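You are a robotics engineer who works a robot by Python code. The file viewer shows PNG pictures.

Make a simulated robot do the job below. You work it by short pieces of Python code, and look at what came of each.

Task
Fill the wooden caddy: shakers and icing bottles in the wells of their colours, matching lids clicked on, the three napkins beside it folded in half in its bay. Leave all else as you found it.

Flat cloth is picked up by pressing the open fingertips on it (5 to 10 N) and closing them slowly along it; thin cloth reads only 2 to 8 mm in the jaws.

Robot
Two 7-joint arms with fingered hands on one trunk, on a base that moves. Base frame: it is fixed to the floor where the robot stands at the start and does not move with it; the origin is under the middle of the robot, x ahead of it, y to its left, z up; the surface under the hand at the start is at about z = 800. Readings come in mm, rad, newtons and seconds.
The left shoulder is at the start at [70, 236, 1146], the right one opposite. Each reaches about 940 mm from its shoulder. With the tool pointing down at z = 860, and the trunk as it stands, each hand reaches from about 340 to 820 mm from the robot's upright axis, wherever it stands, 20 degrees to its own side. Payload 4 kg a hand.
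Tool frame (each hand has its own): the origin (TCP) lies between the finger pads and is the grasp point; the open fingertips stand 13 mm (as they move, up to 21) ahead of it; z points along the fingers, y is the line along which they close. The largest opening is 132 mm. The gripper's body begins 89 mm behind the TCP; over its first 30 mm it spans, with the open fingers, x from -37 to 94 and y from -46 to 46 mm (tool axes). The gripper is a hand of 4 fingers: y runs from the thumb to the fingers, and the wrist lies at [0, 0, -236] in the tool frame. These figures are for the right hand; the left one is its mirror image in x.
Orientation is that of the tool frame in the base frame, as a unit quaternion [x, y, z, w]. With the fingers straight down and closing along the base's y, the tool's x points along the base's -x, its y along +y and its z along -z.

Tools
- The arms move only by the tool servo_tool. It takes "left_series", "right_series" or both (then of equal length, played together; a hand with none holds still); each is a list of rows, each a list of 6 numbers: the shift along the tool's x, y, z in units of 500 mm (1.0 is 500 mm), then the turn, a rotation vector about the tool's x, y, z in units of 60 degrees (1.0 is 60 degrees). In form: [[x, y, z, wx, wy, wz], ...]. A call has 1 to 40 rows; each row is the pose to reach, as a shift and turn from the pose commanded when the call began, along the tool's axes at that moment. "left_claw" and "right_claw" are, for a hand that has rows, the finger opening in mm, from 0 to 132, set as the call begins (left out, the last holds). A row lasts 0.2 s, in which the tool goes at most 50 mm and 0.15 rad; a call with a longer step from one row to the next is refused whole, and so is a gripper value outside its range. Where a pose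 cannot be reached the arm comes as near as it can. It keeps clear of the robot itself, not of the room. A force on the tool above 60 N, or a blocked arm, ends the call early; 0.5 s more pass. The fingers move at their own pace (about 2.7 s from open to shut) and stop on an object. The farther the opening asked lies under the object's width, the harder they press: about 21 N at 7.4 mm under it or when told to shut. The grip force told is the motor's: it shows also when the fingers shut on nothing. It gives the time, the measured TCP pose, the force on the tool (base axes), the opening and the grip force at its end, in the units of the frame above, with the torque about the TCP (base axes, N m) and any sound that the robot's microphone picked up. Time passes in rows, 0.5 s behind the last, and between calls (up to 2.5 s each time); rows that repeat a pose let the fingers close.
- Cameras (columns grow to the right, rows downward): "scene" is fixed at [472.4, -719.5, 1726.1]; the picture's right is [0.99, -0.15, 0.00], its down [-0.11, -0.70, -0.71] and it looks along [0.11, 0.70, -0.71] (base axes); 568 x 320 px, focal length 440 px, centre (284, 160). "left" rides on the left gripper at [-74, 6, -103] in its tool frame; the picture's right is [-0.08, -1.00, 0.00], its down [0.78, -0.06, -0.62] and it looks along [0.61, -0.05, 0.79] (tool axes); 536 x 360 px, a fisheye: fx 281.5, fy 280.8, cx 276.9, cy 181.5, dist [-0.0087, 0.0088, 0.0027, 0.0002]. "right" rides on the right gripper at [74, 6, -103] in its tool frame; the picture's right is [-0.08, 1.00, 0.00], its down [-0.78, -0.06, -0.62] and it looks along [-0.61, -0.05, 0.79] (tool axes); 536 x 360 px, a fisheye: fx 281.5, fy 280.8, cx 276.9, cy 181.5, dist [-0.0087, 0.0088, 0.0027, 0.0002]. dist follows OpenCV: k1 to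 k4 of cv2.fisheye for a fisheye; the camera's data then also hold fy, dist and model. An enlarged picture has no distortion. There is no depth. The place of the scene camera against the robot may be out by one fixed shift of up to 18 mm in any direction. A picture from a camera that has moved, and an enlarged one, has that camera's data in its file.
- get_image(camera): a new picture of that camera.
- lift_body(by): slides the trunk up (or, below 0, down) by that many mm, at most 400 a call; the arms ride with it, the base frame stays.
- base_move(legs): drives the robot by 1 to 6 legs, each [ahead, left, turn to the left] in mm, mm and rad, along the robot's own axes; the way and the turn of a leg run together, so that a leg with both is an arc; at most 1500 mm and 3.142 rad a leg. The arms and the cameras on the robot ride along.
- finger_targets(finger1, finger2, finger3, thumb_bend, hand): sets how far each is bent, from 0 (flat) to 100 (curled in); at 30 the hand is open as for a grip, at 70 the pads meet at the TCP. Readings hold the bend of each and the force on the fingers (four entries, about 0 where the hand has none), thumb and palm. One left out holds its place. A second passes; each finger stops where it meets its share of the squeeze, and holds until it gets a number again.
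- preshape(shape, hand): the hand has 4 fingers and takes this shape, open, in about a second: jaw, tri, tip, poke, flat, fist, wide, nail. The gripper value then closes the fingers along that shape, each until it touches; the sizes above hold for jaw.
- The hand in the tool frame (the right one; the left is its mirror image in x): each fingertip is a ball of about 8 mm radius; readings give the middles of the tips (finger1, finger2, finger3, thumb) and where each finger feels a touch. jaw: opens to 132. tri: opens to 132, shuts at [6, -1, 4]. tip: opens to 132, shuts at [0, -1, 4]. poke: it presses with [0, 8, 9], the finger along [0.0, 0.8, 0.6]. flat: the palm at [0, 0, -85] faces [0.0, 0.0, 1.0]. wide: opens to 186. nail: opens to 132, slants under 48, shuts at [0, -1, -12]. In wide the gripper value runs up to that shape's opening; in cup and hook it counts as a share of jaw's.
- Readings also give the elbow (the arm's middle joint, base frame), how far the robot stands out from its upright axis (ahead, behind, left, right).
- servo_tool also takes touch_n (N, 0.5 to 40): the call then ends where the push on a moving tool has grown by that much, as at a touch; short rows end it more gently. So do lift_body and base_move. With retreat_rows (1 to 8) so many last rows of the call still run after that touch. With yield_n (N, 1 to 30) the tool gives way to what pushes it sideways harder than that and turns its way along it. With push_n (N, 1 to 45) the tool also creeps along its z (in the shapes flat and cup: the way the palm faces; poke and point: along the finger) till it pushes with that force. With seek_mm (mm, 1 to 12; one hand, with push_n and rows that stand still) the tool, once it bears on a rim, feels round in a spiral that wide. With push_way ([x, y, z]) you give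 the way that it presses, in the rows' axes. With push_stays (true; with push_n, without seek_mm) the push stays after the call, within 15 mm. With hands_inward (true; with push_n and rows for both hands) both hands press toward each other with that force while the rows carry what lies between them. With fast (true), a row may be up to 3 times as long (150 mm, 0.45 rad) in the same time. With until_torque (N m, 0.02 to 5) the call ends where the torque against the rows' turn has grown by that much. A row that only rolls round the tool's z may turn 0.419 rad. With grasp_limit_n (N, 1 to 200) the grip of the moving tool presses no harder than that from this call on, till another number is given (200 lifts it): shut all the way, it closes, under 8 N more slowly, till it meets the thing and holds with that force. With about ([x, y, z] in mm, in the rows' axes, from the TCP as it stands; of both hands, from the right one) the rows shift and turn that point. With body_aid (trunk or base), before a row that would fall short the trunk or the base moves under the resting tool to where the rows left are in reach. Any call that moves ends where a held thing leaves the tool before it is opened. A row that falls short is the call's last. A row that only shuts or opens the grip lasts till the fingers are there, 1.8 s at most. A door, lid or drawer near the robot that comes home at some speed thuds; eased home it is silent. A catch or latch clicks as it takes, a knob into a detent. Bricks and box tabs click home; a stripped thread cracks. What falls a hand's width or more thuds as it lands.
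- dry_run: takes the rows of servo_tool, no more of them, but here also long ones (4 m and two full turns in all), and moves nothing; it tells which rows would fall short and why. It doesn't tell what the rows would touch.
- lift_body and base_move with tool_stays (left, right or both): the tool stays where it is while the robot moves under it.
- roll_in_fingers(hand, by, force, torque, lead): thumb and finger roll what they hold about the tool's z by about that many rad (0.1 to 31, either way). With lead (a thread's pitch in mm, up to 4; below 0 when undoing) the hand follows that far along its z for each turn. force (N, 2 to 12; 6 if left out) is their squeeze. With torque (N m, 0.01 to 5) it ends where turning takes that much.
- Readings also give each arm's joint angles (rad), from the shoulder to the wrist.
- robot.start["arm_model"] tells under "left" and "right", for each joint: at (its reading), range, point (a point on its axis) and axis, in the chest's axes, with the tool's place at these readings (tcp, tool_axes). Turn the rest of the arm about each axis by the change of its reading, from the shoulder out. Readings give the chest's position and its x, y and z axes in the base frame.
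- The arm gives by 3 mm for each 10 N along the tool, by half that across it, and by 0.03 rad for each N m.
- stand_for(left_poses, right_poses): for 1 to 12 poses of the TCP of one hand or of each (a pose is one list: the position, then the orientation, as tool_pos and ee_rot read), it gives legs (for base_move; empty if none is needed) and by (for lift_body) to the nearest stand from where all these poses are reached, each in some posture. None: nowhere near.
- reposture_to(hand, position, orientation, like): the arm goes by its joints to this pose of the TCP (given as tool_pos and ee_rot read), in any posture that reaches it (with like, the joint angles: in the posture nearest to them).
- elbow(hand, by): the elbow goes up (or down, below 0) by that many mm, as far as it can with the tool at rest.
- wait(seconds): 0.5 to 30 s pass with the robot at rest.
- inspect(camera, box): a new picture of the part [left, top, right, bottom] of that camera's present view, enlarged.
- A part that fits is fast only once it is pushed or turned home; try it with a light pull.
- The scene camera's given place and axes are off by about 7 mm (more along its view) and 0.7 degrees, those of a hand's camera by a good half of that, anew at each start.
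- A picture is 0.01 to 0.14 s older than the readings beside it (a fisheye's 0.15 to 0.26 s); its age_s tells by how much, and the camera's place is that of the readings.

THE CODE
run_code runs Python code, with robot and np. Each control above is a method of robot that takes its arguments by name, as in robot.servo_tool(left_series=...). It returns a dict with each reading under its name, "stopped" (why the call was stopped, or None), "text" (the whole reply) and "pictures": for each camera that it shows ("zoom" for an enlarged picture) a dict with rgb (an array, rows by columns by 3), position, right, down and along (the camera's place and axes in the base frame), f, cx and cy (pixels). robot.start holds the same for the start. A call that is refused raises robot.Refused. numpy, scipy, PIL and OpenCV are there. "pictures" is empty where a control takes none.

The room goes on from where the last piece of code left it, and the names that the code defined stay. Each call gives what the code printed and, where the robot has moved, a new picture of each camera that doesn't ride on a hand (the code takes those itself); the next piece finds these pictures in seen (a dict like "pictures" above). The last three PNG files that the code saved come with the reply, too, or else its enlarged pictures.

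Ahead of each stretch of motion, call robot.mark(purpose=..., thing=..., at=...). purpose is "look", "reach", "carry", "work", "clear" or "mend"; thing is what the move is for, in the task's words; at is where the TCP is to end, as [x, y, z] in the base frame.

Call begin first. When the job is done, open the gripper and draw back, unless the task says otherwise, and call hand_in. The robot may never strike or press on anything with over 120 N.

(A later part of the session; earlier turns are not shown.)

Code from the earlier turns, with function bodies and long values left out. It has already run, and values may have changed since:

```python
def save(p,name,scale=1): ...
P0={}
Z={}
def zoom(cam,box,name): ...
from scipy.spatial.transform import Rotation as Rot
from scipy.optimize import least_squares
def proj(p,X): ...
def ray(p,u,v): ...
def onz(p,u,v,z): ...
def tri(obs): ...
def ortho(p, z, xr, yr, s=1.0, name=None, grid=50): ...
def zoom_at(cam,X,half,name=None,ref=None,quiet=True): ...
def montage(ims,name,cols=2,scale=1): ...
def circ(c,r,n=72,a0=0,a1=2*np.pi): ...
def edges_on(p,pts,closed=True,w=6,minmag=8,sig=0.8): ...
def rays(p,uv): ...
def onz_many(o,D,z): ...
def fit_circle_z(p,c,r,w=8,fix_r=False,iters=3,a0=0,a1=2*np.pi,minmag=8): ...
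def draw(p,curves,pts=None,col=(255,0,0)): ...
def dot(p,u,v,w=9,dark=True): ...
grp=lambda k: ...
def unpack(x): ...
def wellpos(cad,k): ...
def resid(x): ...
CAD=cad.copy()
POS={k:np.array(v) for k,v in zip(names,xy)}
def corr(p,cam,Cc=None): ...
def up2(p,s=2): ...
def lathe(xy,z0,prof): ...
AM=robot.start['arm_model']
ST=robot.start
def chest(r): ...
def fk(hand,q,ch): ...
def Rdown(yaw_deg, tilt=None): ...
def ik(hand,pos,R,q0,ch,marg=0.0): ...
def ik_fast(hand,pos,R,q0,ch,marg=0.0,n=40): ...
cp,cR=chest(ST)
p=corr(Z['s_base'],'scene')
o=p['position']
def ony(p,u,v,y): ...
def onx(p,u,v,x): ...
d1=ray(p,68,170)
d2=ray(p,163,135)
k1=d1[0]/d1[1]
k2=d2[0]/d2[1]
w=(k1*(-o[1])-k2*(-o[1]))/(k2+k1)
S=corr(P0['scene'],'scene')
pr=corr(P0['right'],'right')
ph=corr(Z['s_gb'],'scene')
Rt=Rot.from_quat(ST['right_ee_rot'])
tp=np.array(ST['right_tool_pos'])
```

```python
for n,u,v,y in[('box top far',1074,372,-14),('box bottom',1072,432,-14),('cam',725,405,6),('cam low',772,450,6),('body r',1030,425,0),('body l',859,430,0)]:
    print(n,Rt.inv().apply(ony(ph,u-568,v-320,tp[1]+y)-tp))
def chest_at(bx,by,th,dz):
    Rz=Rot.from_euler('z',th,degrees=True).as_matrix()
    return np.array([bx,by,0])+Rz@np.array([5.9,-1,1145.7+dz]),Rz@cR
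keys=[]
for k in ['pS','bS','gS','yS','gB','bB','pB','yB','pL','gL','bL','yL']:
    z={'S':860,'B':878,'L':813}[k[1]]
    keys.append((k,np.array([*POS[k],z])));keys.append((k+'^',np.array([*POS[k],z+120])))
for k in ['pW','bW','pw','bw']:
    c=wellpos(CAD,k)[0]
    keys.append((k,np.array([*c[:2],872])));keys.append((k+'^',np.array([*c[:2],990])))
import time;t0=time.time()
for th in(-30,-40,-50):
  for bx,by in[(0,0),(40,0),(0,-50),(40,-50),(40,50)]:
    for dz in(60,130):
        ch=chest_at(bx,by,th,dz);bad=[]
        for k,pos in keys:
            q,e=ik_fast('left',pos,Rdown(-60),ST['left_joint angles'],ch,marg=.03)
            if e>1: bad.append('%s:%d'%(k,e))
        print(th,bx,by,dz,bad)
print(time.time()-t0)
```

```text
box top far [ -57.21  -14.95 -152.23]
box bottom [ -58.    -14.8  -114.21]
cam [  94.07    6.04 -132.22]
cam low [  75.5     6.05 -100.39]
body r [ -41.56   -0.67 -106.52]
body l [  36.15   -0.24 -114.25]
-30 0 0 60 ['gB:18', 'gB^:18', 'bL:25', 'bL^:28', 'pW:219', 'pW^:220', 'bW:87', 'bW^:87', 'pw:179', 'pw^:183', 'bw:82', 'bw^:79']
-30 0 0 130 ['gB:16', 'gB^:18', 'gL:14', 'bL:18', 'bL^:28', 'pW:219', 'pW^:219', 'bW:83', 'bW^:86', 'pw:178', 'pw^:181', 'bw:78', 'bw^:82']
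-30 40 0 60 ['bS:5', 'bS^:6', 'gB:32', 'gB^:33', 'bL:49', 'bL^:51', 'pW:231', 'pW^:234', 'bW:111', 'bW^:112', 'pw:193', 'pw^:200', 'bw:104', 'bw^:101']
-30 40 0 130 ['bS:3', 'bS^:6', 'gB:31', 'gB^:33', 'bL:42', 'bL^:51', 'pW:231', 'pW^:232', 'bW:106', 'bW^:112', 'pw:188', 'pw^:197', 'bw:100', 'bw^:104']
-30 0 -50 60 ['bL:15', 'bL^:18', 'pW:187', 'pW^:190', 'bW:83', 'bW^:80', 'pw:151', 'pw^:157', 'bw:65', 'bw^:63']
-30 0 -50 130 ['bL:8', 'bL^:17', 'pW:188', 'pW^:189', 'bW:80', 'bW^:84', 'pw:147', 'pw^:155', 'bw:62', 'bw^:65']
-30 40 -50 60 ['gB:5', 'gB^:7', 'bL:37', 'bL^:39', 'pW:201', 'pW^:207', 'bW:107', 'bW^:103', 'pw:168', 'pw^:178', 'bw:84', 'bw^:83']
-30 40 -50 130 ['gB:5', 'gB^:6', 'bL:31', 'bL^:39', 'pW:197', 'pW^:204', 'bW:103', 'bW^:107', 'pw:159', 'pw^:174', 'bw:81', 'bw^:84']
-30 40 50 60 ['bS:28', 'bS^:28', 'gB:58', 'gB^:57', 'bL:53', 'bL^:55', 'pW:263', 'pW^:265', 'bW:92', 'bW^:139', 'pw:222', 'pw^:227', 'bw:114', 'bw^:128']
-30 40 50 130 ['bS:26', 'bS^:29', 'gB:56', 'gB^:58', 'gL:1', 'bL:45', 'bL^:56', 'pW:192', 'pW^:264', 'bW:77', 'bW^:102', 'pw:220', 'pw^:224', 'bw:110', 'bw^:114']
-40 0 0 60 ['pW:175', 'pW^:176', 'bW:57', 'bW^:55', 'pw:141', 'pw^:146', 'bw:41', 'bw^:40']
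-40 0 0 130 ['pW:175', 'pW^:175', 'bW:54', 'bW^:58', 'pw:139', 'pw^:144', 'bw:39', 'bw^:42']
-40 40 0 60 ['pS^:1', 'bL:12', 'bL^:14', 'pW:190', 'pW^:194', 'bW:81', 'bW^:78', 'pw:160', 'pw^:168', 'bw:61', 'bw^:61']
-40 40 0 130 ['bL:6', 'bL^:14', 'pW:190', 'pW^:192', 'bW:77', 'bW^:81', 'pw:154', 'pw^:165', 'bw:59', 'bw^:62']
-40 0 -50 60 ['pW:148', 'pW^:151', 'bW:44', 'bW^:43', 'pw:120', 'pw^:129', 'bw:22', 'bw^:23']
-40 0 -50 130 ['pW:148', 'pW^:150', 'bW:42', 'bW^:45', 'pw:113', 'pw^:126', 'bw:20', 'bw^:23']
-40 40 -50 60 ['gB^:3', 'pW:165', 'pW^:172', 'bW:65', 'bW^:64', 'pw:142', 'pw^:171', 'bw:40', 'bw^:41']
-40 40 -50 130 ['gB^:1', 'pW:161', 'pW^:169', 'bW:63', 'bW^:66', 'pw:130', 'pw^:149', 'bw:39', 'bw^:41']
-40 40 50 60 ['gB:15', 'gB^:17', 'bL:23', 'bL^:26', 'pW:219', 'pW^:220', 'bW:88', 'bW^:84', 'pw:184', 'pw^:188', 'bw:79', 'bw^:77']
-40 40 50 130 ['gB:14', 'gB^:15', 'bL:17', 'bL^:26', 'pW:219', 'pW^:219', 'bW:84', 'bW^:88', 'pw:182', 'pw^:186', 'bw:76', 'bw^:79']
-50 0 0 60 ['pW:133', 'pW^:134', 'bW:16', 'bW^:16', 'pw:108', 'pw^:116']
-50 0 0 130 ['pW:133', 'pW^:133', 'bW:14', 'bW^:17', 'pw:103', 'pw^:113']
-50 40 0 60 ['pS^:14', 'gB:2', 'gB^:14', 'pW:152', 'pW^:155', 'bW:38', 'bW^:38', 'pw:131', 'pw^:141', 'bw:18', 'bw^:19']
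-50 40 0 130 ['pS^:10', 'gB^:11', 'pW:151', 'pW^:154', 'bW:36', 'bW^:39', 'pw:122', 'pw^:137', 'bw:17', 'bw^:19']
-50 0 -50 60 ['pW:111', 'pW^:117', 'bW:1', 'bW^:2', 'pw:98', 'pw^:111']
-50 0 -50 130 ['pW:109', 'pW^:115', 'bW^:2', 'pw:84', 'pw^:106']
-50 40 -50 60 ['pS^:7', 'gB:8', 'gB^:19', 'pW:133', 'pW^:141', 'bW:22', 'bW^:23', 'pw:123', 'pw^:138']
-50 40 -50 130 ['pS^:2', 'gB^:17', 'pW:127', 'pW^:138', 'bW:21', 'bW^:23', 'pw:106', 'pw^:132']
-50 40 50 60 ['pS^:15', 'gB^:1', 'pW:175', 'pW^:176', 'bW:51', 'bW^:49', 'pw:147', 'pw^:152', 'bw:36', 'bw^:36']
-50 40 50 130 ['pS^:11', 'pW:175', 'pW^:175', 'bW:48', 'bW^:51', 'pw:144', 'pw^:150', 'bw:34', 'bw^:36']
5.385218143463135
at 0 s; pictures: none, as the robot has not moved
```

```python
def pose(pos,yaw,tilt=None): return [float(v) for v in pos]+[float(v) for v in Rdown(yaw,tilt).as_quat()]
kd=dict(keys)
sel=['pS','yS','gS','yB','pB','gL','yL','pW','pw','bW','pW^']
for h in('left','right'):
    for yaw in(-90,0,90,180):
        try:
            r=robot.stand_for(**{h+'_poses':[pose(kd[k],yaw) for k in sel]});print(h,yaw,r['text'])
        except Exception as e: print(h,yaw,e)
qm=np.array(ST['right_joint angles'])
for th in(-20,-30,-40):
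  for bx,by in[(0,0),(40,0),(0,-50),(40,-50)]:
    for dz in(60,130,200):
        ch=chest_at(bx,by,th,dz);bad=[]
        for k,pos in keys:
            q,e=ik_fast('left',pos,Rdown(-60),qm,ch,marg=.03)
            if e>1: bad.append('%s:%d'%(k,e))
        print(th,bx,by,dz,bad)
```

```text
S^:103', 'gS:38', 'gS^:46', 'gB:126', 'gB^:135', 'bB:9', 'bB^:14', 'pB:7', 'pB^:12', 'yB^:1', 'pL:27', 'pL^:45', 'gL:14', 'gL^:5', 'bL:62', 'bL^:100', 'yL:13', 'yL^:31', 'pW:227', 'pW^:229', 'bW:111', 'bW^:116', 'pw:87', 'pw^:236', 'bw:144', 'bw^:129']
-20 40 0 130 ['pS:64', 'pS^:94', 'bS:73', 'bS^:101', 'gS:21', 'gS^:44', 'gB:104', 'gB^:135', 'bB^:14', 'pB^:12', 'pL:3', 'pL^:38', 'gL:36', 'gL^:7', 'bL:38', 'bL^:75', 'yL^:23', 'pW:49', 'pW^:232', 'bW:92', 'bW^:160', 'pw:54', 'pw^:110', 'bw:120', 'bw^:153']
-20 40 0 200 ['pS:37', 'pS^:79', 'bS:44', 'bS^:88', 'gS^:34', 'gB:74', 'gB^:120', 'bB^:6', 'pB^:4', 'pL^:21', 'gL:53', 'gL^:19', 'bL^:58', 'yL^:8', 'pW:15', 'pW^:74', 'bW:59', 'bW^:107', 'pw:24', 'pw^:76', 'bw:82', 'bw^:132']
-20 0 -50 60 ['pS:52', 'pS^:64', 'bS:63', 'bS^:73', 'gS:6', 'gS^:15', 'gB:95', 'gB^:104', 'pL:1', 'pL^:19', 'gL:16', 'gL^:10', 'bL:49', 'bL^:65', 'pW:86', 'pW^:211', 'bW:108', 'bW^:148', 'pw:82', 'pw^:239', 'bw:119', 'bw^:117']
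-20 0 -50 130 ['pS:35', 'pS^:60', 'bS:45', 'bS^:70', 'gS^:13', 'gB:77', 'gB^:103', 'pL^:11', 'gL:32', 'gL^:11', 'bL:23', 'bL^:60', 'pW:52', 'pW^:219', 'bW:87', 'bW^:135', 'pw:49', 'pw^:109', 'bw:101', 'bw^:122']
-20 0 -50 200 ['pS:12', 'pS^:48', 'bS:20', 'bS^:58', 'gS^:3', 'gB:51', 'gB^:91', 'gL:83', 'gL^:19', 'bL^:43', 'pW:19', 'pW^:75', 'bW:60', 'bW^:99', 'pw:18', 'pw^:71', 'bw:69', 'bw^:115']
-20 40 -50 60 ['pS:64', 'pS^:79', 'bS:81', 'bS^:93', 'gS:26', 'gS^:35', 'gB:112', 'gB^:124', 'bB^:5', 'pL:24', 'pL^:42', 'bL:74', 'bL^:89', 'yL^:13', 'pW:87', 'pW^:232', 'bW:140', 'bW^:159', 'pw:81', 'pw^:242', 'bw:141', 'bw^:138']
-20 40 -50 130 ['pS:46', 'pS^:73', 'bS:61', 'bS^:89', 'gS:11', 'gS^:33', 'gB:91', 'gB^:121', 'bB^:4', 'pL:1', 'pL^:35', 'gL:4', 'bL:47', 'bL^:84', 'yL^:6', 'pW:54', 'pW^:241', 'bW:111', 'bW^:151', 'pw:48', 'pw^:111', 'bw:119', 'bw^:145']
-20 40 -50 200 ['pS:22', 'pS^:59', 'bS:35', 'bS^:76', 'gS^:23', 'gB:63', 'gB^:106', 'pL^:18', 'gL:66', 'bL:8', 'bL^:67', 'pW:23', 'pW^:77', 'bW:78', 'bW^:122', 'pw:20', 'pw^:70', 'bw:83', 'bw^:137']
-30 0 0 60 ['pS:70', 'pS^:87', 'bS:82', 'bS^:93', 'gS:27', 'gS^:36', 'gB:115', 'gB^:125', 'bB^:5', 'pB^:2', 'pL:21', 'pL^:39', 'gL:6', 'bL:66', 'bL^:81', 'yL:1', 'yL^:18', 'pW:85', 'pW^:217', 'bW:179', 'bW^:218', 'pw:83', 'pw^:233', 'bw:135', 'bw^:131']
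-30 0 0 130 ['pS:51', 'pS^:80', 'bS:63', 'bS^:91', 'gS:12', 'gS^:34', 'gB:94', 'gB^:124', 'bB^:4', 'pB^:1', 'pL^:32', 'gL:32', 'gL^:1', 'bL:39', 'bL^:76', 'yL^:10', 'pW:50', 'pW^:224', 'bW:98', 'bW^:195', 'pw:48', 'pw^:108', 'bw:117', 'bw^:136']
-30 0 0 200 ['pS:27', 'pS^:66', 'bS:36', 'bS^:78', 'gS^:24', 'gB:66', 'gB^:110', 'pL^:15', 'gL:67', 'gL^:19', 'bL^:60', 'pW^:74', 'bW:70', 'bW^:115', 'pw^:72', 'bw:81', 'bw^:132']
-30 40 0 60 ['pS:83', 'pS^:106', 'bS:100', 'bS^:114', 'gS:47', 'gS^:56', 'gB:130', 'gB^:146', 'bB:21', 'bB^:26', 'pB:16', 'pB^:21', 'yB:15', 'yB^:20', 'pL:44', 'pL^:62', 'gL^:14', 'bL:90', 'bL^:104', 'yL:16', 'yL^:34', 'pW:87', 'pW^:236', 'bW:144', 'bW^:227', 'pw:82', 'pw^:249', 'bw:158', 'bw^:153']
-30 40 0 130 ['pS:61', 'pS^:92', 'bS:78', 'bS^:110', 'gS:30', 'gS^:54', 'gB:105', 'gB^:142', 'bB:7', 'bB^:26', 'pB:3', 'pB^:21', 'yB^:20', 'pL:20', 'pL^:55', 'gL^:6', 'bL:62', 'bL^:100', 'yL^:26', 'pW:52', 'pW^:244', 'bW:118', 'bW^:218', 'pw:49', 'pw^:109', 'bw:130', 'bw^:158']
-30 40 0 200 ['pS:35', 'pS^:80', 'bS:50', 'bS^:94', 'gS:6', 'gS^:43', 'gB:75', 'gB^:124', 'bB^:18', 'pB^:13', 'yB^:12', 'pL^:38', 'gL:35', 'bL:20', 'bL^:84', 'yL^:11', 'pW:20', 'pW^:75', 'bW:82', 'bW^:136', 'pw:19', 'pw^:71', 'bw:91', 'bw^:153']
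-30 0 -50 60 ['pS:50', 'pS^:84', 'bS:69', 'bS^:81', 'gS:15', 'gS^:23', 'gB:99', 'gB^:111', 'pL:16', 'pL^:34', 'bL:70', 'bL^:87', 'pW:84', 'pW^:227', 'bW:132', 'bW^:127', 'pw:79', 'pw^:246', 'bw:136', 'bw^:138']
-30 0 -50 130 ['pS:33', 'pS^:61', 'bS:51', 'bS^:77', 'gS^:21', 'gB:79', 'gB^:108', 'pL^:26', 'bL:44', 'bL^:81', 'pW:50', 'pW^:275', 'bW:115', 'bW^:131', 'pw:41', 'pw^:114', 'bw:113', 'bw^:142']
-30 0 -50 200 ['pS:10', 'pS^:48', 'bS:26', 'bS^:64', 'gS^:11', 'gB:53', 'gB^:94', 'pL^:10', 'gL:16', 'bL:7', 'bL^:64', 'pW^:73', 'bW:78', 'bW^:127', 'pw:11', 'pw^:65', 'bw:80', 'bw^:130']
-30 40 -50 60 ['pS:59', 'pS^:107', 'bS:84', 'bS^:99', 'gS:33', 'gS^:42', 'yS^:1', 'gB:112', 'gB^:129', 'bB:9', 'bB^:14', 'pB:1', 'pB^:6', 'yB:10', 'yB^:15', 'pL:37', 'pL^:56', 'gL:2', 'gL^:21', 'bL:92', 'bL^:110', 'yL^:21', 'pW:84', 'pW^:286', 'bW:151', 'bW^:148', 'pw:81', 'pw^:260', 'bw:155', 'bw^:159']
-30 40 -50 130 ['pS:47', 'pS^:69', 'bS:64', 'bS^:94', 'gS:17', 'gS^:39', 'gB:90', 'gB^:123', 'bB^:14', 'pB^:5', 'yB^:15', 'pL:15', 'pL^:48', 'gL^:13', 'bL:64', 'bL^:104', 'yL^:6', 'pW:51', 'pW^:109', 'bW:130', 'bW^:152', 'pw:40', 'pw^:118', 'bw:125', 'bw^:164']
-30 40 -50 200 ['pS:18', 'pS^:55', 'bS:38', 'bS^:80', 'gS^:29', 'gB:62', 'gB^:107', 'bB^:6', 'yB^:7', 'pL^:31', 'bL:26', 'bL^:85', 'pW:20', 'pW^:73', 'bW:89', 'bW^:150', 'pw:12', 'pw^:65', 'bw:89', 'bw^:147']
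-40 0 0 60 ['pS:64', 'pS^:131', 'bS:85', 'bS^:98', 'gS:31', 'gS^:41', 'yS^:34', 'gB:114', 'gB^:131', 'bB:6', 'bB^:12', 'pB^:25', 'yB:4', 'yB^:9', 'pL:33', 'pL^:51', 'gL^:10', 'bL:85', 'bL^:101', 'yL:1', 'yL^:50', 'pW:84', 'pW^:241', 'bW:172', 'bW^:140', 'pw:79', 'pw^:259', 'bw:150', 'bw^:154']
-40 0 0 130 ['pS:46', 'pS^:98', 'bS:65', 'bS^:94', 'gS:16', 'gS^:38', 'gB:92', 'gB^:124', 'bB^:11', 'pB^:4', 'yB^:9', 'pL:10', 'pL^:43', 'gL^:2', 'bL:58', 'bL^:96', 'yL^:9', 'pW:43', 'pW^:254', 'bW:126', 'bW^:142', 'pw:42', 'pw^:112', 'bw:124', 'bw^:156']
-40 0 0 200 ['pS:43', 'pS^:59', 'bS:38', 'bS^:80', 'gS^:28', 'gB:64', 'gB^:108', 'bB^:3', 'yB^:1', 'pL^:27', 'gL:13', 'bL:19', 'bL^:78', 'pW^:73', 'bW:85', 'bW^:173', 'pw^:65', 'bw:88', 'bw^:144']
-40 40 0 60 ['pS:72', 'pS^:237', 'bS:99', 'bS^:118', 'gS:49', 'gS^:62', 'yS^:57', 'gB:126', 'gB^:152', 'bB:26', 'bB^:33', 'pB:17', 'pB^:49', 'yB:27', 'yB^:32', 'pL:53', 'pL^:72', 'gL:18', 'gL^:36', 'bL:106', 'bL^:124', 'yL:13', 'yL^:74', 'pW:84', 'pW^:256', 'bW:204', 'bW^:161', 'pw:80', 'pw^:275', 'bw:167', 'bw^:173']
-40 40 0 130 ['pS:52', 'pS^:83', 'bS:77', 'bS^:110', 'gS:32', 'gS^:56', 'yS^:13', 'gB:101', 'gB^:139', 'bB:12', 'bB^:31', 'pB:4', 'pB^:22', 'yB:13', 'yB^:32', 'pL:30', 'pL^:64', 'gL^:29', 'bL:76', 'bL^:119', 'yL^:22', 'pW:50', 'pW^:264', 'bW:133', 'bW^:163', 'pw:35', 'pw^:115', 'bw:132', 'bw^:179']
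-40 40 0 200 ['pS:44', 'pS^:67', 'bS:49', 'bS^:94', 'gS:9', 'gS^:45', 'gB:71', 'gB^:120', 'bB^:23', 'pB^:14', 'yB^:24', 'pL^:47', 'gL^:12', 'bL:36', 'bL^:99', 'yL^:13', 'pW^:73', 'bW:91', 'bW^:198', 'pw:12', 'pw^:65', 'bw:94', 'bw^:157']
-40 0 -50 60 ['pS:41', 'pS^:150', 'bS:68', 'bS^:91', 'gS:16', 'gS^:44', 'yS^:53', 'gB:95', 'gB^:129', 'bB^:21', 'pB^:52', 'yB^:3', 'pL:24', 'pL^:42', 'gL^:13', 'bL:83', 'bL^:102', 'yL^:75', 'pW:79', 'pW^:253', 'bW:149', 'bW^:147', 'pw:85', 'pw^:258', 'bw:143', 'bw^:153']
-40 0 -50 130 ['pS:24', 'pS^:49', 'bS:50', 'bS^:77', 'gS:1', 'gS^:22', 'yS^:8', 'gB:80', 'gB^:110', 'pB^:9', 'yB^:2', 'pL:2', 'pL^:34', 'gL^:6', 'bL:56', 'bL^:95', 'pW:44', 'pW^:110', 'bW:124', 'bW^:152', 'pw:32', 'pw^:125', 'bw:116', 'bw^:153']
-40 0 -50 200 ['pS:17', 'pS^:37', 'bS:25', 'bS^:63', 'gS^:12', 'gB:50', 'gB^:90', 'pL^:18', 'bL:20', 'bL^:76', 'pW^:68', 'bW:87', 'bW^:144', 'pw^:67', 'bw:83', 'bw^:135']
-40 40 -50 60 ['pS:48', 'pS^:170', 'bS:81', 'bS^:113', 'gS:32', 'gS^:69', 'yS:3', 'yS^:80', 'gB:105', 'gB^:150', 'bB:11', 'bB^:43', 'pB^:74', 'yB:19', 'yB^:24', 'pL:43', 'pL^:62', 'gL:20', 'gL^:38', 'bL:102', 'bL^:125', 'yL^:97', 'pW:79', 'pW^:270', 'bW:168', 'bW^:169', 'pw:89', 'pw^:273', 'bw:157', 'bw^:175']
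-40 40 -50 130 ['pS:31', 'pS^:57', 'bS:71', 'bS^:91', 'gS:16', 'gS^:41', 'yS^:35', 'gB:84', 'gB^:117', 'bB^:16', 'pB^:32', 'yB:5', 'yB^:24', 'pL:20', 'pL^:54', 'gL^:31', 'bL:73', 'bL^:116', 'pW:44', 'pW^:112', 'bW:133', 'bW^:174', 'pw:32', 'pw^:130', 'bw:125', 'bw^:172']
-40 40 -50 200 ['pS:18', 'pS^:44', 'bS:35', 'bS^:77', 'gS^:28', 'gB:75', 'gB^:101', 'bB^:8', 'yB^:16', 'pL^:37', 'gL^:14', 'bL:36', 'bL^:94', 'pW:14', 'pW^:67', 'bW:94', 'bW^:158', 'pw^:70', 'bw:90', 'bw^:147']
at 0 s; pictures: scene
```

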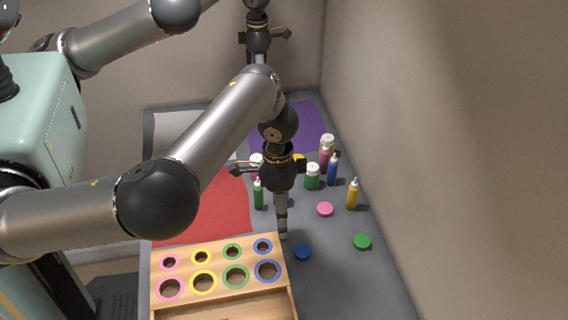

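```python
for h in('left','right'):
    for yaw in(-90,180):
        try:
            r=robot.stand_for(**{h+'_poses':[pose(kd[k],yaw) for k in sel]});print(h,yaw,r['text'][:300])
        except Exception as e: print(h,yaw,e)
def ik5(hand,pos,R,q0,ch,marg=0.0,n=40):
    # position + tool z axis, then roll (unlimited, wrapped)
    rg=np.array(AM[hand]['range']);lo=rg[:,0]+marg;hi=rg[:,1]-marg;lo[6]=-9;hi[6]=9
    q=np.clip(np.array(q0,float),lo,hi);Rm=R.as_matrix()
    for it in range(n):
        p,Rt,pts,ax=fk(hand,q,ch)
        rv=Rot.from_matrix(Rm@Rt.T).as_rotvec()
        if it==0:
            xa=Rm[:,0]-ax[6]*(Rm[:,0]@ax[6]);q[6]+=np.arctan2(np.cross(Rt[:,0],xa)@ax[6],Rt[:,0]@xa);continue
        e=np.concatenate([pos-p,rv*250])
        if np.linalg.norm(e)<.3: break
        J=np.vstack([np.cross(ax,p-pts).T,ax.T*250]);free=np.ones(7,bool)
        for _ in range(3):
            Jf=J*free
            dq=Jf.T@np.linalg.solve(Jf@Jf.T+np.eye(6)*(100+0.05*e@e),e)
            b=((q<=lo+1e-6)&(dq<0))|((q>=hi-1e-6)&(dq>0))
            if not (b&free).any(): break
            free&=~b
        q=np.clip(q+dq*min(1,.4/(np.abs(dq).max()+1e-9)),lo,hi)
    q[6]=(q[6]+np.pi)%(2*np.pi)-np.pi
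    return q,np.linalg.norm(e)
for th in(-20,-30,-40):
  for bx,by in[(0,0),(40,0),(0,-50)]:
    for dz in(60,130):
        ch=chest_at(bx,by,th,dz);bad=[]
        for k,pos in keys:
            q,e=ik5('left',pos,Rdown(-120),qm,ch,marg=.03)
            if e>1: bad.append('%s:%d'%(k,e))
        print(th,bx,by,dz,bad[:10])
```

```text
left -90 legs: [[75.0, -75.0, 0.0], [0.0, 0.0, -0.262]]
by: -100.0
left 180 legs: [[75.0, 0.0, 0.0], [0.0, 0.0, -0.524]]
by: 0.0
right -90 legs: [[0.0, 150.0, 0.0], [0.0, 0.0, 1.047]]
by: 100.0
right 180 legs: [[0.0, 150.0, 0.0], [0.0, 0.0, 1.047]]
by: 100.0
-20 0 0 60 ['yB^:2', 'gL:43', 'gL^:42']
-20 0 0 130 ['gL:52', 'gL^:40']
-20 40 0 60 ['gL:4', 'gL^:1']
-20 40 0 130 ['gL:26']
-20 0 -50 60 ['gL:21', 'gL^:19']
-20 0 -50 130 ['gL:34', 'gL^:17']
-30 0 0 60 []
-30 0 0 130 ['gL:11']
-30 40 0 60 []
-30 40 0 130 []
-30 0 -50 60 ['pS^:38']
-30 0 -50 130 ['pS^:8']
-40 0 0 60 ['pS^:78', 'gS^:1', 'yS^:34', 'pB^:25', 'yL^:49']
-40 0 0 130 ['pS^:48', 'yL^:5']
-40 40 0 60 ['pS^:106', 'gS^:14', 'yS^:57', 'bB^:6', 'pB^:43', 'yL^:68']
-40 40 0 130 ['pS^:51', 'yS^:13', 'pB^:2', 'yL^:24']
-40 0 -50 60 ['pS^:123', 'bS^:28', 'gS^:36', 'yS^:53', 'gB^:27', 'bB^:21', 'pB^:52', 'yL^:75', 'pw:12', 'pw^:24']
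-40 0 -50 130 ['pS^:86', 'yS^:8', 'gB^:6', 'pB^:9', 'yL^:30', 'pw^:21']
at 0 s; pictures: scene
```

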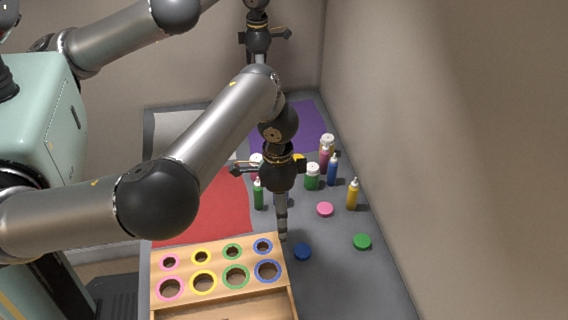

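```python
def swivel_scan(hand,pos,R,ch,seeds=None):
    # elbow-angle scan: returns list of (phi, q, err)
    m=AM[hand];out=[]
    _,_,pts,_=fk(hand,m['at'],ch);sh=pts[1]
    wr=pos-R.apply([0,0,236.]);a=(wr-sh);d=np.linalg.norm(a);a/=d
    dn=np.array([0,0,-1.]);dn-=a*(dn@a);dn/=np.linalg.norm(dn);side=np.cross(a,dn)*(1 if hand=='left' else -1)
    rg=np.array(m['range']);lo=rg[:,0].copy();hi=rg[:,1].copy();lo[6]=-9;hi[6]=9
    q=np.array([2.08,-.34,1.87,1.55,1.46,.48,0.])
    if hand=='right': q[4]=1.46;q[5]=.48
    q,_=ik5(hand,pos,R,q,ch)
    for phi in range(-120,121,15):
        def f(q):
            p,Rt,pts,_=fk(hand,q,ch);e=pts[3]-sh
            ang=np.arctan2(e@side,e@dn)
            return np.concatenate([p-pos,Rot.from_matrix(Rt@R.as_matrix().T).as_rotvec()*250,[(ang-np.radians(phi))*200]])
        s=least_squares(f,np.clip(q,lo+1e-3,hi-1e-3),bounds=(lo,hi),max_nfev=40);q=s.x
        out.append((phi,q.copy(),np.linalg.norm(s.fun),fk(hand,q,ch)[2][3]))
    return out
for pos,ch,nm in[(np.array([556,371,983.]),chest_at(0,0,0,0),'start'),(np.array([578,28,950.]),chest_at(40,0,-30,100),'bS'),(np.array([735,184,960.]),chest_at(40,0,-30,100),'yS'),(np.array([669,75,960.]),chest_at(40,0,-30,100),'gS')]:
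    print(nm)
    for phi,q,e,el in swivel_scan('left',pos,Rdown(0),ch): print(phi,q,round(e),el.round())
```

```text
start
-120 [ 2.05 -0.37  1.84  1.56  1.47  0.44 -1.16] 9 [ 372.  137. 1292.]
-105 [ 1.96 -0.4   1.76  1.56  1.47  0.37 -1.16] 41 [ 380.  127. 1266.]
-90 [ 1.86 -0.4   1.69  1.53  1.47  0.29 -1.15] 78 [ 390.  127. 1239.]
-75 [ 1.76 -0.4   1.61  1.51  1.47  0.2  -1.13] 113 [ 397.  128. 1208.]
-60 [ 1.66 -0.4   1.51  1.49  1.47  0.1  -1.11] 147 [ 402.  128. 1176.]
-45 [ 1.54 -0.4   1.39  1.49  1.47 -0.02 -1.08] 179 [ 403.  127. 1142.]
-30 [ 1.41 -0.4   1.25  1.5   1.47 -0.17 -1.03] 211 [ 400.  126. 1102.]
-15 [ 1.2  -0.4   1.    1.55  1.47 -0.4  -0.93] 242 [ 385.  123. 1043.]
0 [ 0.51  0.14  0.24  1.93  0.   -2.01  1.3 ] 145 [266. 289. 862.]
15 [ 0.48  0.29  0.07  1.95  0.28 -2.01  1.2 ] 149 [251. 336. 865.]
30 [ 0.44  0.46 -0.1   2.01  0.57 -2.01  1.12] 160 [232. 384. 875.]
45 [ 0.41  0.66 -0.31  2.11  0.88 -2.01  1.08] 174 [211. 439. 900.]
60 [ 0.47  0.92 -0.62  2.24  1.23 -2.01  1.1 ] 189 [197. 499. 957.]
75 [ 0.77  1.13 -1.1   2.37  1.47 -2.01  1.22] 201 [ 201.  537. 1032.]
90 [ 1.17  1.22 -1.61  2.47  1.47 -2.01  1.42] 215 [ 209.  549. 1087.]
105 [ 1.64  1.18 -2.15  2.51  1.47 -2.01  1.59] 232 [ 229.  545. 1140.]
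120 [ 1.93  1.04 -2.51  2.51  1.47 -2.01  1.77] 252 [ 260.  525. 1190.]
bS
-120 [ 1.82 -0.4   1.91  1.88  1.47  0.18 -0.9 ] 67 [ 445.  -88. 1317.]
-105 [ 1.72 -0.4   1.86  1.83  1.47  0.11 -0.88] 92 [ 450.  -91. 1287.]
-90 [ 1.62 -0.4   1.81  1.78  1.47  0.03 -0.85] 121 [ 452.  -92. 1253.]
-75 [ 1.51 -0.4   1.74  1.73  1.47 -0.06 -0.81] 149 [ 452.  -91. 1219.]
-60 [ 1.4  -0.4   1.66  1.68  1.47 -0.15 -0.76] 177 [ 448.  -89. 1187.]
-45 [ 1.29 -0.4   1.56  1.64  1.47 -0.26 -0.69] 203 [ 442.  -85. 1155.]
-30 [ 1.16 -0.4   1.42  1.6   1.47 -0.39 -0.6 ] 229 [ 431.  -79. 1119.]
-15 [-0.16 -0.2   0.05  2.35  1.26 -1.43  0.64] 192 [165. 120. 905.]
0 [ 0.01  0.    0.15  2.31 -0.   -2.01  1.94] 96 [251. 155. 899.]
15 [-0.01  0.24 -0.04  2.32  0.35 -2.01  1.88] 97 [283. 225. 908.]
30 [ 0.    0.49 -0.26  2.35  0.7  -2.01  1.84] 102 [324. 287. 936.]
45 [ 0.09  0.75 -0.52  2.4   1.05 -2.01  1.83] 108 [376. 336. 984.]
60 [ 0.36  0.99 -0.96  2.46  1.41 -2.01  1.85] 114 [ 436.  361. 1054.]
75 [ 0.7   1.09 -1.38  2.51  1.47 -2.01  2.02] 122 [ 474.  358. 1105.]
90 [ 1.06  1.07 -1.8   2.51  1.47 -2.01  2.18] 138 [ 506.  337. 1145.]
105 [ 1.38  0.98 -2.19  2.51  1.47 -2.01  2.37] 159 [ 535.  302. 1188.]
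120 [ 1.62  0.8  -2.51  2.51  1.47 -2.01  2.62] 181 [ 559.  243. 1232.]
yS
-120 [ 1.8  -0.06  1.8   1.51  1.37  0.24 -0.92] 0 [ 518.    4. 1318.]
-105 [ 1.67 -0.13  1.65  1.53  1.47  0.1  -0.88] 16 [ 513.  -17. 1280.]
-90 [ 1.57 -0.2   1.55  1.58  1.47 -0.   -0.86] 45 [ 500.  -39. 1247.]
-75 [ 1.45 -0.25  1.45  1.62  1.47 -0.11 -0.82] 74 [ 487.  -53. 1210.]
-60 [ 1.32 -0.29  1.34  1.65  1.47 -0.23 -0.76] 105 [ 472.  -59. 1169.]
-45 [ 1.17 -0.3   1.21  1.67  1.47 -0.38 -0.68] 135 [ 456.  -57. 1124.]
-30 [ 0.98 -0.28  1.04  1.68  1.47 -0.58 -0.55] 163 [ 436.  -41. 1070.]
-15 [ 0.5   0.12  0.7   1.76 -0.37 -2.01  1.71] 82 [408. 128. 956.]
0 [ 0.42  0.25  0.5   1.75  0.   -2.01  1.54] 75 [407. 173. 953.]
15 [ 0.34  0.38  0.32  1.76  0.37 -2.01  1.37] 82 [406. 219. 956.]
30 [ 0.27  0.52  0.15  1.81  0.69 -2.01  1.24] 98 [403. 264. 966.]
45 [ 0.2   0.67 -0.03  1.89  0.98 -2.01  1.18] 121 [400. 311. 984.]
60 [ 0.14  0.86 -0.24  2.01  1.28 -2.01  1.19] 144 [ 404.  360. 1022.]
75 [ 0.17  1.07 -0.48  2.13  1.47 -2.01  1.31] 165 [ 417.  397. 1074.]
90 [ 0.31  1.23 -0.77  2.24  1.47 -2.01  1.52] 187 [ 434.  413. 1122.]
105 [ 0.86  1.34 -1.45  2.34  1.47 -2.01  1.76] 210 [ 458.  412. 1178.]
120 [ 1.68  1.28 -2.41  2.42  1.47 -2.01  2.02] 231 [ 488.  389. 1237.]
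gS
-120 [ 1.87 -0.4   1.89  1.79  1.31  0.23 -0.85] 0 [ 442.  -86. 1335.]
-105 [ 1.71 -0.4   1.71  1.72  1.47  0.12 -0.8 ] 21 [ 450.  -90. 1288.]
-90 [ 1.61 -0.4   1.65  1.69  1.47  0.04 -0.76] 58 [ 453.  -91. 1257.]
-75 [ 1.5  -0.4   1.56  1.65  1.47 -0.05 -0.72] 93 [ 452.  -91. 1223.]
-60 [ 1.38 -0.4   1.46  1.63  1.47 -0.17 -0.67] 126 [ 448.  -89. 1187.]
-45 [ 1.24 -0.4   1.32  1.61  1.47 -0.31 -0.59] 156 [ 439.  -84. 1145.]
-30 [ 0.99 -0.4   1.04  1.63  1.47 -0.57 -0.43] 184 [ 410.  -71. 1077.]
-15 [ 0.23 -0.17  0.26  2.02  1.47 -1.33  0.26] 194 [286.  70. 918.]
0 [ 0.26  0.08  0.31  2.03  0.   -2.01  1.77] 91 [339. 143. 919.]
15 [ 0.21  0.27  0.11  2.04  0.36 -2.01  1.66] 95 [352. 201. 925.]
30 [ 0.17  0.46 -0.09  2.08  0.7  -2.01  1.57] 106 [368. 258. 944.]
45 [ 0.17  0.68 -0.31  2.15  1.02 -2.01  1.54] 120 [390. 312. 979.]
60 [ 0.27  0.92 -0.63  2.24  1.36 -2.01  1.55] 135 [ 424.  356. 1036.]
75 [ 0.47  1.09 -0.98  2.33  1.47 -2.01  1.7 ] 149 [ 453.  374. 1091.]
90 [ 0.84  1.19 -1.44  2.42  1.47 -2.01  1.91] 167 [ 479.  375. 1142.]
105 [ 1.36  1.17 -2.06  2.49  1.47 -2.01  2.14] 187 [ 506.  359. 1198.]
120 [ 1.69  1.02 -2.48  2.51  1.47 -2.01  2.36] 206 [ 534.  317. 1245.]
at 0 s; pictures: none, as the robot has not moved
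```

```python
from scipy.spatial.transform import Slerp
CMD={h:(np.array(ST[h+'_tool_pos'],float),Rot.from_quat(ST[h+'_ee_rot'])) for h in('left','right')}
def to_rows(hand,poses,base=None):
    p0,R0=CMD[hand] if base is None else base
    return [[float(v) for v in np.concatenate([R0.inv().apply(np.asarray(p)-p0)/500,(R0.inv()*R).as_rotvec()/(np.pi/3)])] for p,R in poses]
def dry(hand,poses):
    r=robot.dry_run(**{hand+'_series':to_rows(hand,poses)});return r
for tilt in(40,60):
    ps=[(np.array([600,300,1000.]),Rdown(0,[0,-tilt,0])),(np.array([600,150,1000.]),Rdown(0,[0,-tilt,0])),(np.array([480,120,950.]),Rdown(0))]
    print(ps[0][1].apply([0,0,1]))
    r=dry('left',ps);print(r['text']);print([k for k in r])
r=dry('left',ps[-1:]);print(r['text'])
```

```text
[ 0.64  0.   -0.77]
left hand would fall short: row 1, 2, 3 (row 1: the arm would meet the robot's body; short by 22.0 mm and 0.175 rad; another posture of the arm reaches the last pose; with body_aid the robot looks for a place from which the rows are in reach)
left fingertips at the last pose, as now bent (base frame): [[502.0, 194.0, 945.0], [479.0, 194.0, 945.0], [456.0, 194.0, 945.0], [479.0, 44.0, 946.0]]
['stopped', 'text', 'left hand would fall short', 'left fingertips at the last pose, as now bent (base frame)', 'pictures']
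[ 0.87  0.   -0.5 ]
left hand would fall short: row 1, 2, 3 (row 1: the arm would meet the robot's body; short by 21.0 mm and 0.262 rad; another posture of the arm reaches the last pose; with body_aid the robot looks for a place from which the rows are in reach)
left fingertips at the last pose, as now bent (base frame): [[502.0, 194.0, 945.0], [479.0, 194.0, 945.0], [456.0, 194.0, 945.0], [479.0, 44.0, 946.0]]
['stopped', 'text', 'left hand would fall short', 'left fingertips at the last pose, as now bent (base frame)', 'pictures']
left hand would fall short: row 1 (row 1: the arm would meet the robot's body; short by 197.0 mm and 0.0 rad; another posture of the arm reaches the last pose; with body_aid the robot looks for a place from which the rows are in reach)
left fingertips at the last pose, as now bent (base frame): [[502.0, 194.0, 945.0], [479.0, 194.0, 945.0], [456.0, 194.0, 945.0], [479.0, 44.0, 946.0]]
at 0 s; pictures: scene
```

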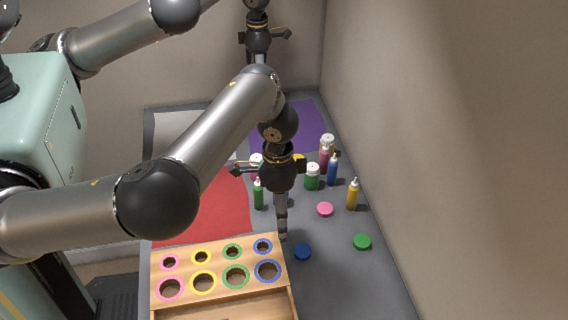

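```python
a=zoom('left',[440,250,536,360],'l_room');b=zoom('left',[230,260,380,360],'l_room2');c=zoom('right',[0,130,130,280],'r_room')
montage([a,b,c],'m1.png',cols=3)
CH1=chest_at(20,0,-30,100)
qL0=np.array(ST['left_joint angles'])
print('hand after turn',fk('left',qL0,CH1)[0])
def wall_clear(P):
    P=np.atleast_2d(P)
    far=(785.5+(523-P[:,1])*0.0544)-P[:,0]
    left=(485+(P[:,0]-179)*0.063)-P[:,1]
    return np.minimum(far,left)
for k in['pS','bS','gS','yS']:
    for yaw in(-120,):
        q,e=ik5('left',np.array([*POS[k],960.]),Rdown(yaw),qm,CH1);print(k,yaw,q,round(e,1),fk('left',q,CH1)[2][3])
for k in['pW','bW']:
    q,e=ik5('left',np.array([*wellpos(CAD,k)[0][:2],900.]),Rdown(-120),qm,CH1);print(k,q,round(e,1),fk('left',q,CH1)[2][3])
```

```text
l_room (536, 536, 3) {'position': array([ 631.3,  376.4, 1086.1]), 'right': array([ 0.08, -1.  , -0.  ]), 'down': array([-0.78, -0.06,  0.62]), 'along': array([-0.62, -0.05, -0.78]), 'f': 544.7, 'cx': -366.3, 'cy': -120.8, 'age_s': 0.182}
l_room2 (536, 536, 3) {'position': array([ 631.3,  376.4, 1086.1]), 'right': array([ 0.08, -1.  , -0.  ]), 'down': array([-0.78, -0.06,  0.62]), 'along': array([-0.62, -0.05, -0.78]), 'f': 828.4, 'cx': 162.1, 'cy': -176.1, 'age_s': 0.182}
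r_room (536, 536, 3) {'position': array([ 473.3, -118.8, 1076.3]), 'right': array([ 0.07,  1.  , -0.  ]), 'down': array([ 0.78, -0.05,  0.62]), 'along': array([ 0.62, -0.05, -0.79]), 'f': 522.7, 'cx': 837.8, 'cy': 192.6, 'age_s': 0.203}
hand after turn [ 684.09   42.5  1085.99]
pS -120 [ 2.22  1.31 -2.21  2.3  -1.46  0.12  2.51] 0.0 [ 452.15  400.83 1300.83]
bS -120 [ 1.98  0.98 -2.02  2.01 -1.38  0.16  2.57] 0.1 [ 512.57  300.05 1321.15]
gS -120 [ 2.01  0.99 -2.12  1.69 -1.37  0.21  2.23] 0.0 [ 509.69  306.51 1321.39]
yS -120 [ 2.04  1.08 -2.22  1.39 -1.39  0.25  1.84] 0.0 [ 496.84  335.56 1313.71]
pW [ 1.74  0.04 -1.83  2.02 -1.27  0.04 -2.75] 0.0 [ 489.28  -19.26 1295.73]
bW [ 1.77  0.32 -1.97  1.65 -1.23  0.17  2.89] 0.0 [ 529.44   71.32 1302.06]
at 0 s; pictures: l_room2.png, r_room.png, m1.png
```

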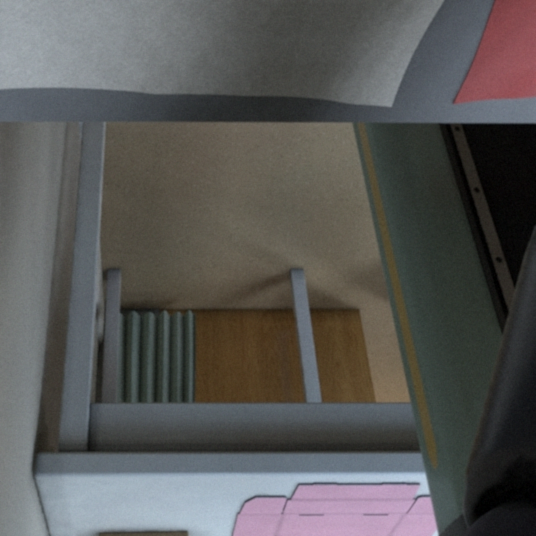

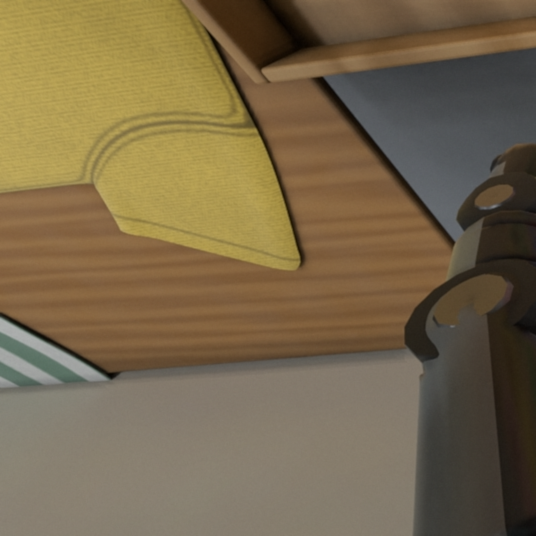

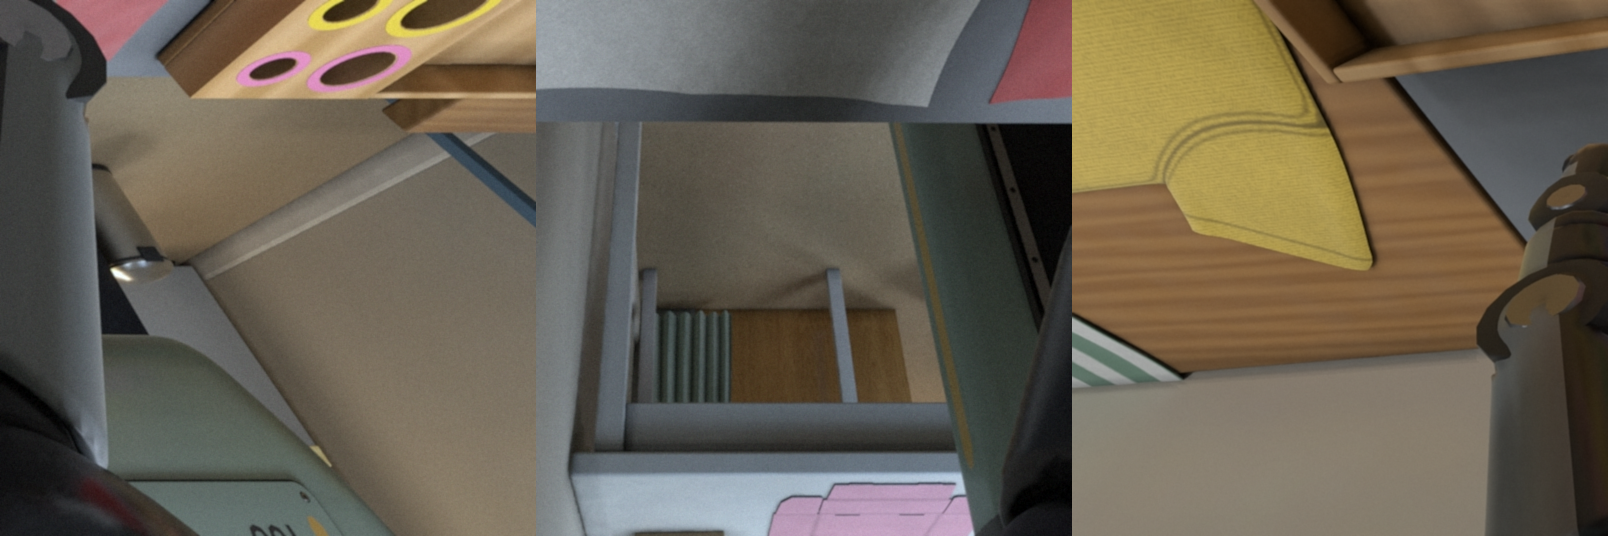

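```python
a=zoom('left',[510,255,536,310],'l_pole');b=zoom('left',[480,230,536,360],'l_pole2');c=zoom('left',[500,330,536,360],'l_pole3')
montage([a,b,c],'m1.png',cols=3)
```

```text
l_pole (536, 536, 3) {'position': array([ 631.3,  376.4, 1086.1]), 'right': array([ 0.08, -1.  , -0.  ]), 'down': array([-0.78, -0.06,  0.62]), 'along': array([-0.62, -0.05, -0.78]), 'f': 1430.0, 'cx': -1590.0, 'cy': -509.8, 'age_s': 0.182}
l_pole2 (536, 536, 3) {'position': array([ 631.3,  376.4, 1086.1]), 'right': array([ 0.08, -1.  , -0.  ]), 'down': array([-0.78, -0.06,  0.62]), 'along': array([-0.62, -0.05, -0.78]), 'f': 576.4, 'cx': -467.1, 'cy': -123.6, 'age_s': 0.182}
l_pole3 (536, 536, 3) {'position': array([ 631.3,  376.4, 1086.1]), 'right': array([ 0.08, -1.  , -0.  ]), 'down': array([-0.78, -0.06,  0.62]), 'along': array([-0.62, -0.05, -0.78]), 'f': 1096.1, 'cx': -1279.4, 'cy': -786.0, 'age_s': 0.182}
at 0 s; pictures: l_pole2.png, l_pole3.png, m1.png
```

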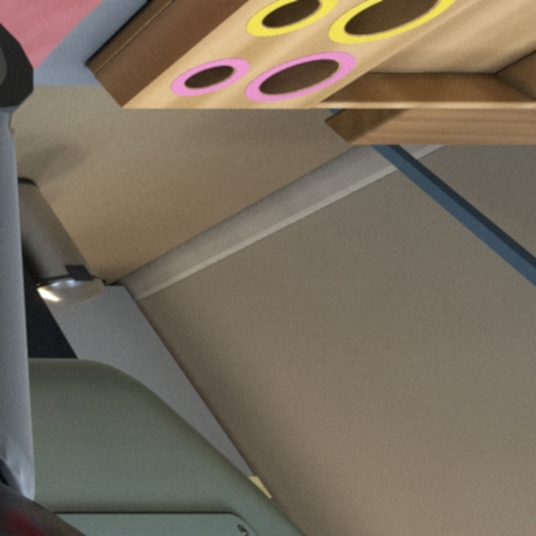

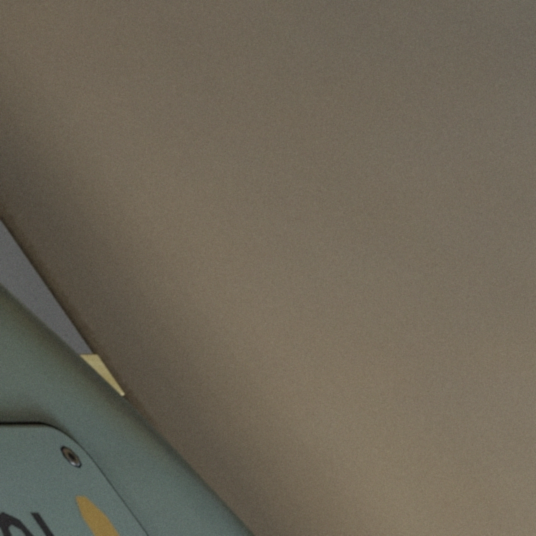

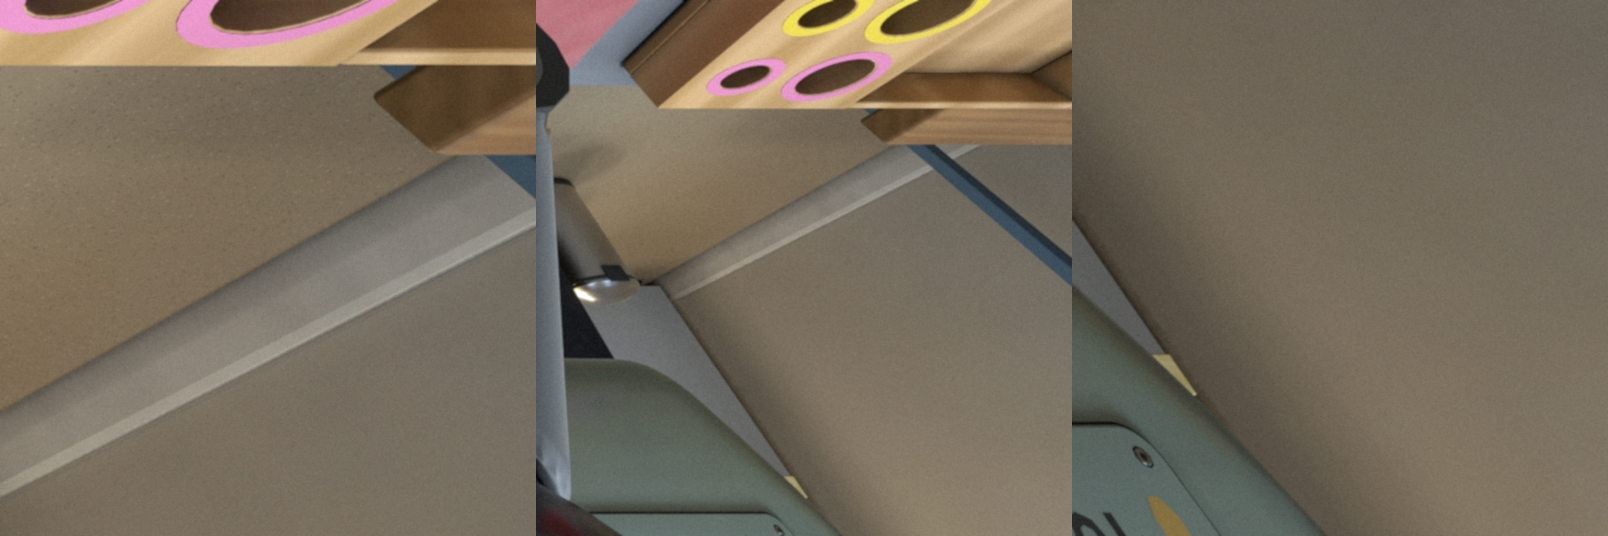

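```python
def hand_spheres(hand,op):
    S=[];sx=-1 if hand=='left' else 1
    def chain(P,r):
        for a,b,ra,rb in zip(P[:-1],P[1:],r[:-1],r[1:]):
            for t in np.linspace(0,1,6): S.append([*(np.array(a)*(1-t)+np.array(b)*t),ra*(1-t)+rb*t])
    yt=op/2+8
    for x in(-23,0,23):
        chain([(x,yt,5),(x,21+(yt-8)*.66,-17),(x,35+(yt-8)*.27,-47),(x,36,-90)],[8.5,10,11.5,12])
    yt=op/2+10
    chain([(0,-yt,4),(0,-(25+(yt-10)*.7),-16),(0,-(38+(yt-10)*.33),-45),(0,-36,-90)],[10,11.5,13,13])
    for z in(-125,-150,-180,-236): S.append([0,0,z,46])
    for z in(-125,-142): S.append([-sx*45,0,z,19])
    S.append([sx*78,6,-116,21]);S.append([sx*55,6,-120,12])
    return np.array(S)
PROF={'S':[(0,66.5,21.3),(66.5,79.5,17.7)],'B':[(0,88,12.5),(88,99,9),(99,120,4)],'L':[(0,15.3,21.5)]}
def cyl_dist(P,xy,z0,prof):
    rr=np.hypot(P[:,0]-xy[0],P[:,1]-xy[1]);d=np.full(len(P),1e9)
    for a,b,r in prof:
        dz=np.maximum(np.maximum(z0+a-P[:,2],P[:,2]-z0-b),0);dr=np.maximum(rr-r,0)
        d=np.minimum(d,np.hypot(dz,dr))
    return d
WORLD={k:(POS[k].copy(),802.) for k in['pS','bS','gS','yS','gB','bB','pB','yB','pL','gL','bL','yL']}
def clearance(hand,pos,R,op,world,skip=()):
    S=hand_spheres(hand,op);P=R.apply(S[:,:3])+pos
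    best=((wall_clear(P)-S[:,3]).min(),'wall')
    for k,(xy,z0) in world.items():
        if k in skip: continue
        d=(cyl_dist(P,xy,z0,PROF[k[1]])-S[:,3]).min()
        if d<best[0]: best=(d,k)
    return best
yaws=list(range(-30,211,15));print('    ',' '.join('%4d'%y for y in yaws))
w=dict(WORLD)
for k in['bS','gS','yS','pS','gB','bB','pB','yB','bL','gL','yL','pL']:
    h={'S':59,'B':75,'L':14}[k[1]];op={'S':60,'B':44,'L':62}[k[1]]
    print(k,'p',' '.join('%4d'%min(clearance('left',np.array([*POS[k],802+h+dz]),Rdown(y),op,w,(k,))[0] for dz in(0,20,40,60)) for y in yaws))
    c=wellpos(CAD,k[0]+('w' if k[1]=='B' else 'W'))[0][:2]
    z0=814 if k[1]!='L' else 881
    w[k]=(c,z0);op={'S':54,'B':38,'L':54}[k[1]]
    sk=(k,k[0]+'S') if k[1]=='L' else (k,)
    print(k,'d',' '.join('%4d'%min(clearance('left',np.array([*c,z0+h+dz]),Rdown(y),op,w,sk)[0] for dz in(0,20,40,60)) for y in yaws))
```

```text
-30  -15    0   15   30   45   60   75   90  105  120  135  150  165  180  195  210
bS p   23   30   36   27   16    3   -6   -9   -2   -3   -8   -8    1   13   25   36   35
bS d   59   60   63   69   77   85   82   74   68   64   62   62   66   71   78   86   80
gS p    0   -5    0   10   22   17    5   -6  -12   -8    0   -5   -2    7   19   20    7
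gS d    6   17   28   39   33   22   11    3   -1    0    7   17   28   38   33   22   11
yS p  -21  -28  -30  -27  -19   -6   10   10    7    6   -3   -6    1    0   -4   -5    2
yS d    6   17   28   39   33   22   11    3   -1    0    7   17   28   38   33   22   11
pS p   46   40   38   42   50   61   74   70   69   58   48   41   39   42   45   40   39
pS d    6   17   28   39   33   22   11    3   -1    0    7   17   28   38   33   22   11
gB p  126  133  133  130  129  128  124  122  123  126  131  133  128  125  125  122  119
gB d   13    6    3    4    9   17   24   32   23   14    7    2    1    5    8    8    2
bB p   -9  -13  -16  -12   -5  -11   -9   -1    8   17   27   20   10    0   -8  -13   -9
bB d   13    6    3    4    9   12    9   13   16   14    7    2    1    5    8    8    2
pB p    3   -3   -5   -2    5   18   34   37   35   36   40   44   36   31   29   30   34
pB d   13    6    3    4    9   17   24   32   23   14    7    2    1    5    8    8    2
yB p  -34  -42  -44  -41  -32  -20   -3    0   -3   -2    1    6   -1   -6   -8   -7   -4
yB d   13    6    3    4    9   12    9   13   10   11    7    2    1    5    8    8    2
bL p   34   29   28   32   32   24   22   26   27   23   22   28   11   -5   -3   14   19
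bL d    0    3    7    7    1    2    3    6   10    9    4    4   10    6    1    3   10
gL p  -26  -33  -36  -33  -24  -11    4    4    1    2    7   14    6    1    0    0    3
gL d    0    3    7    7    1    2    3    5    1    2    4    4   10    6    1    3   10
yL p   68   60   58   61   69   82   99   98   96   97  101  108  101   96   93   94   98
yL d    0    3    7    7    1    2    3    5    1    2    4    4   10    6    1    3   10
pL p   37   29   27   30   38   51   68   68   65   66   70   77   70   65   62   63   67
pL d    0    3    7    7    1    2   10    5    1    2    8   18   15    6    1    3   10
at 0 s; pictures: none, as the robot has not moved
```

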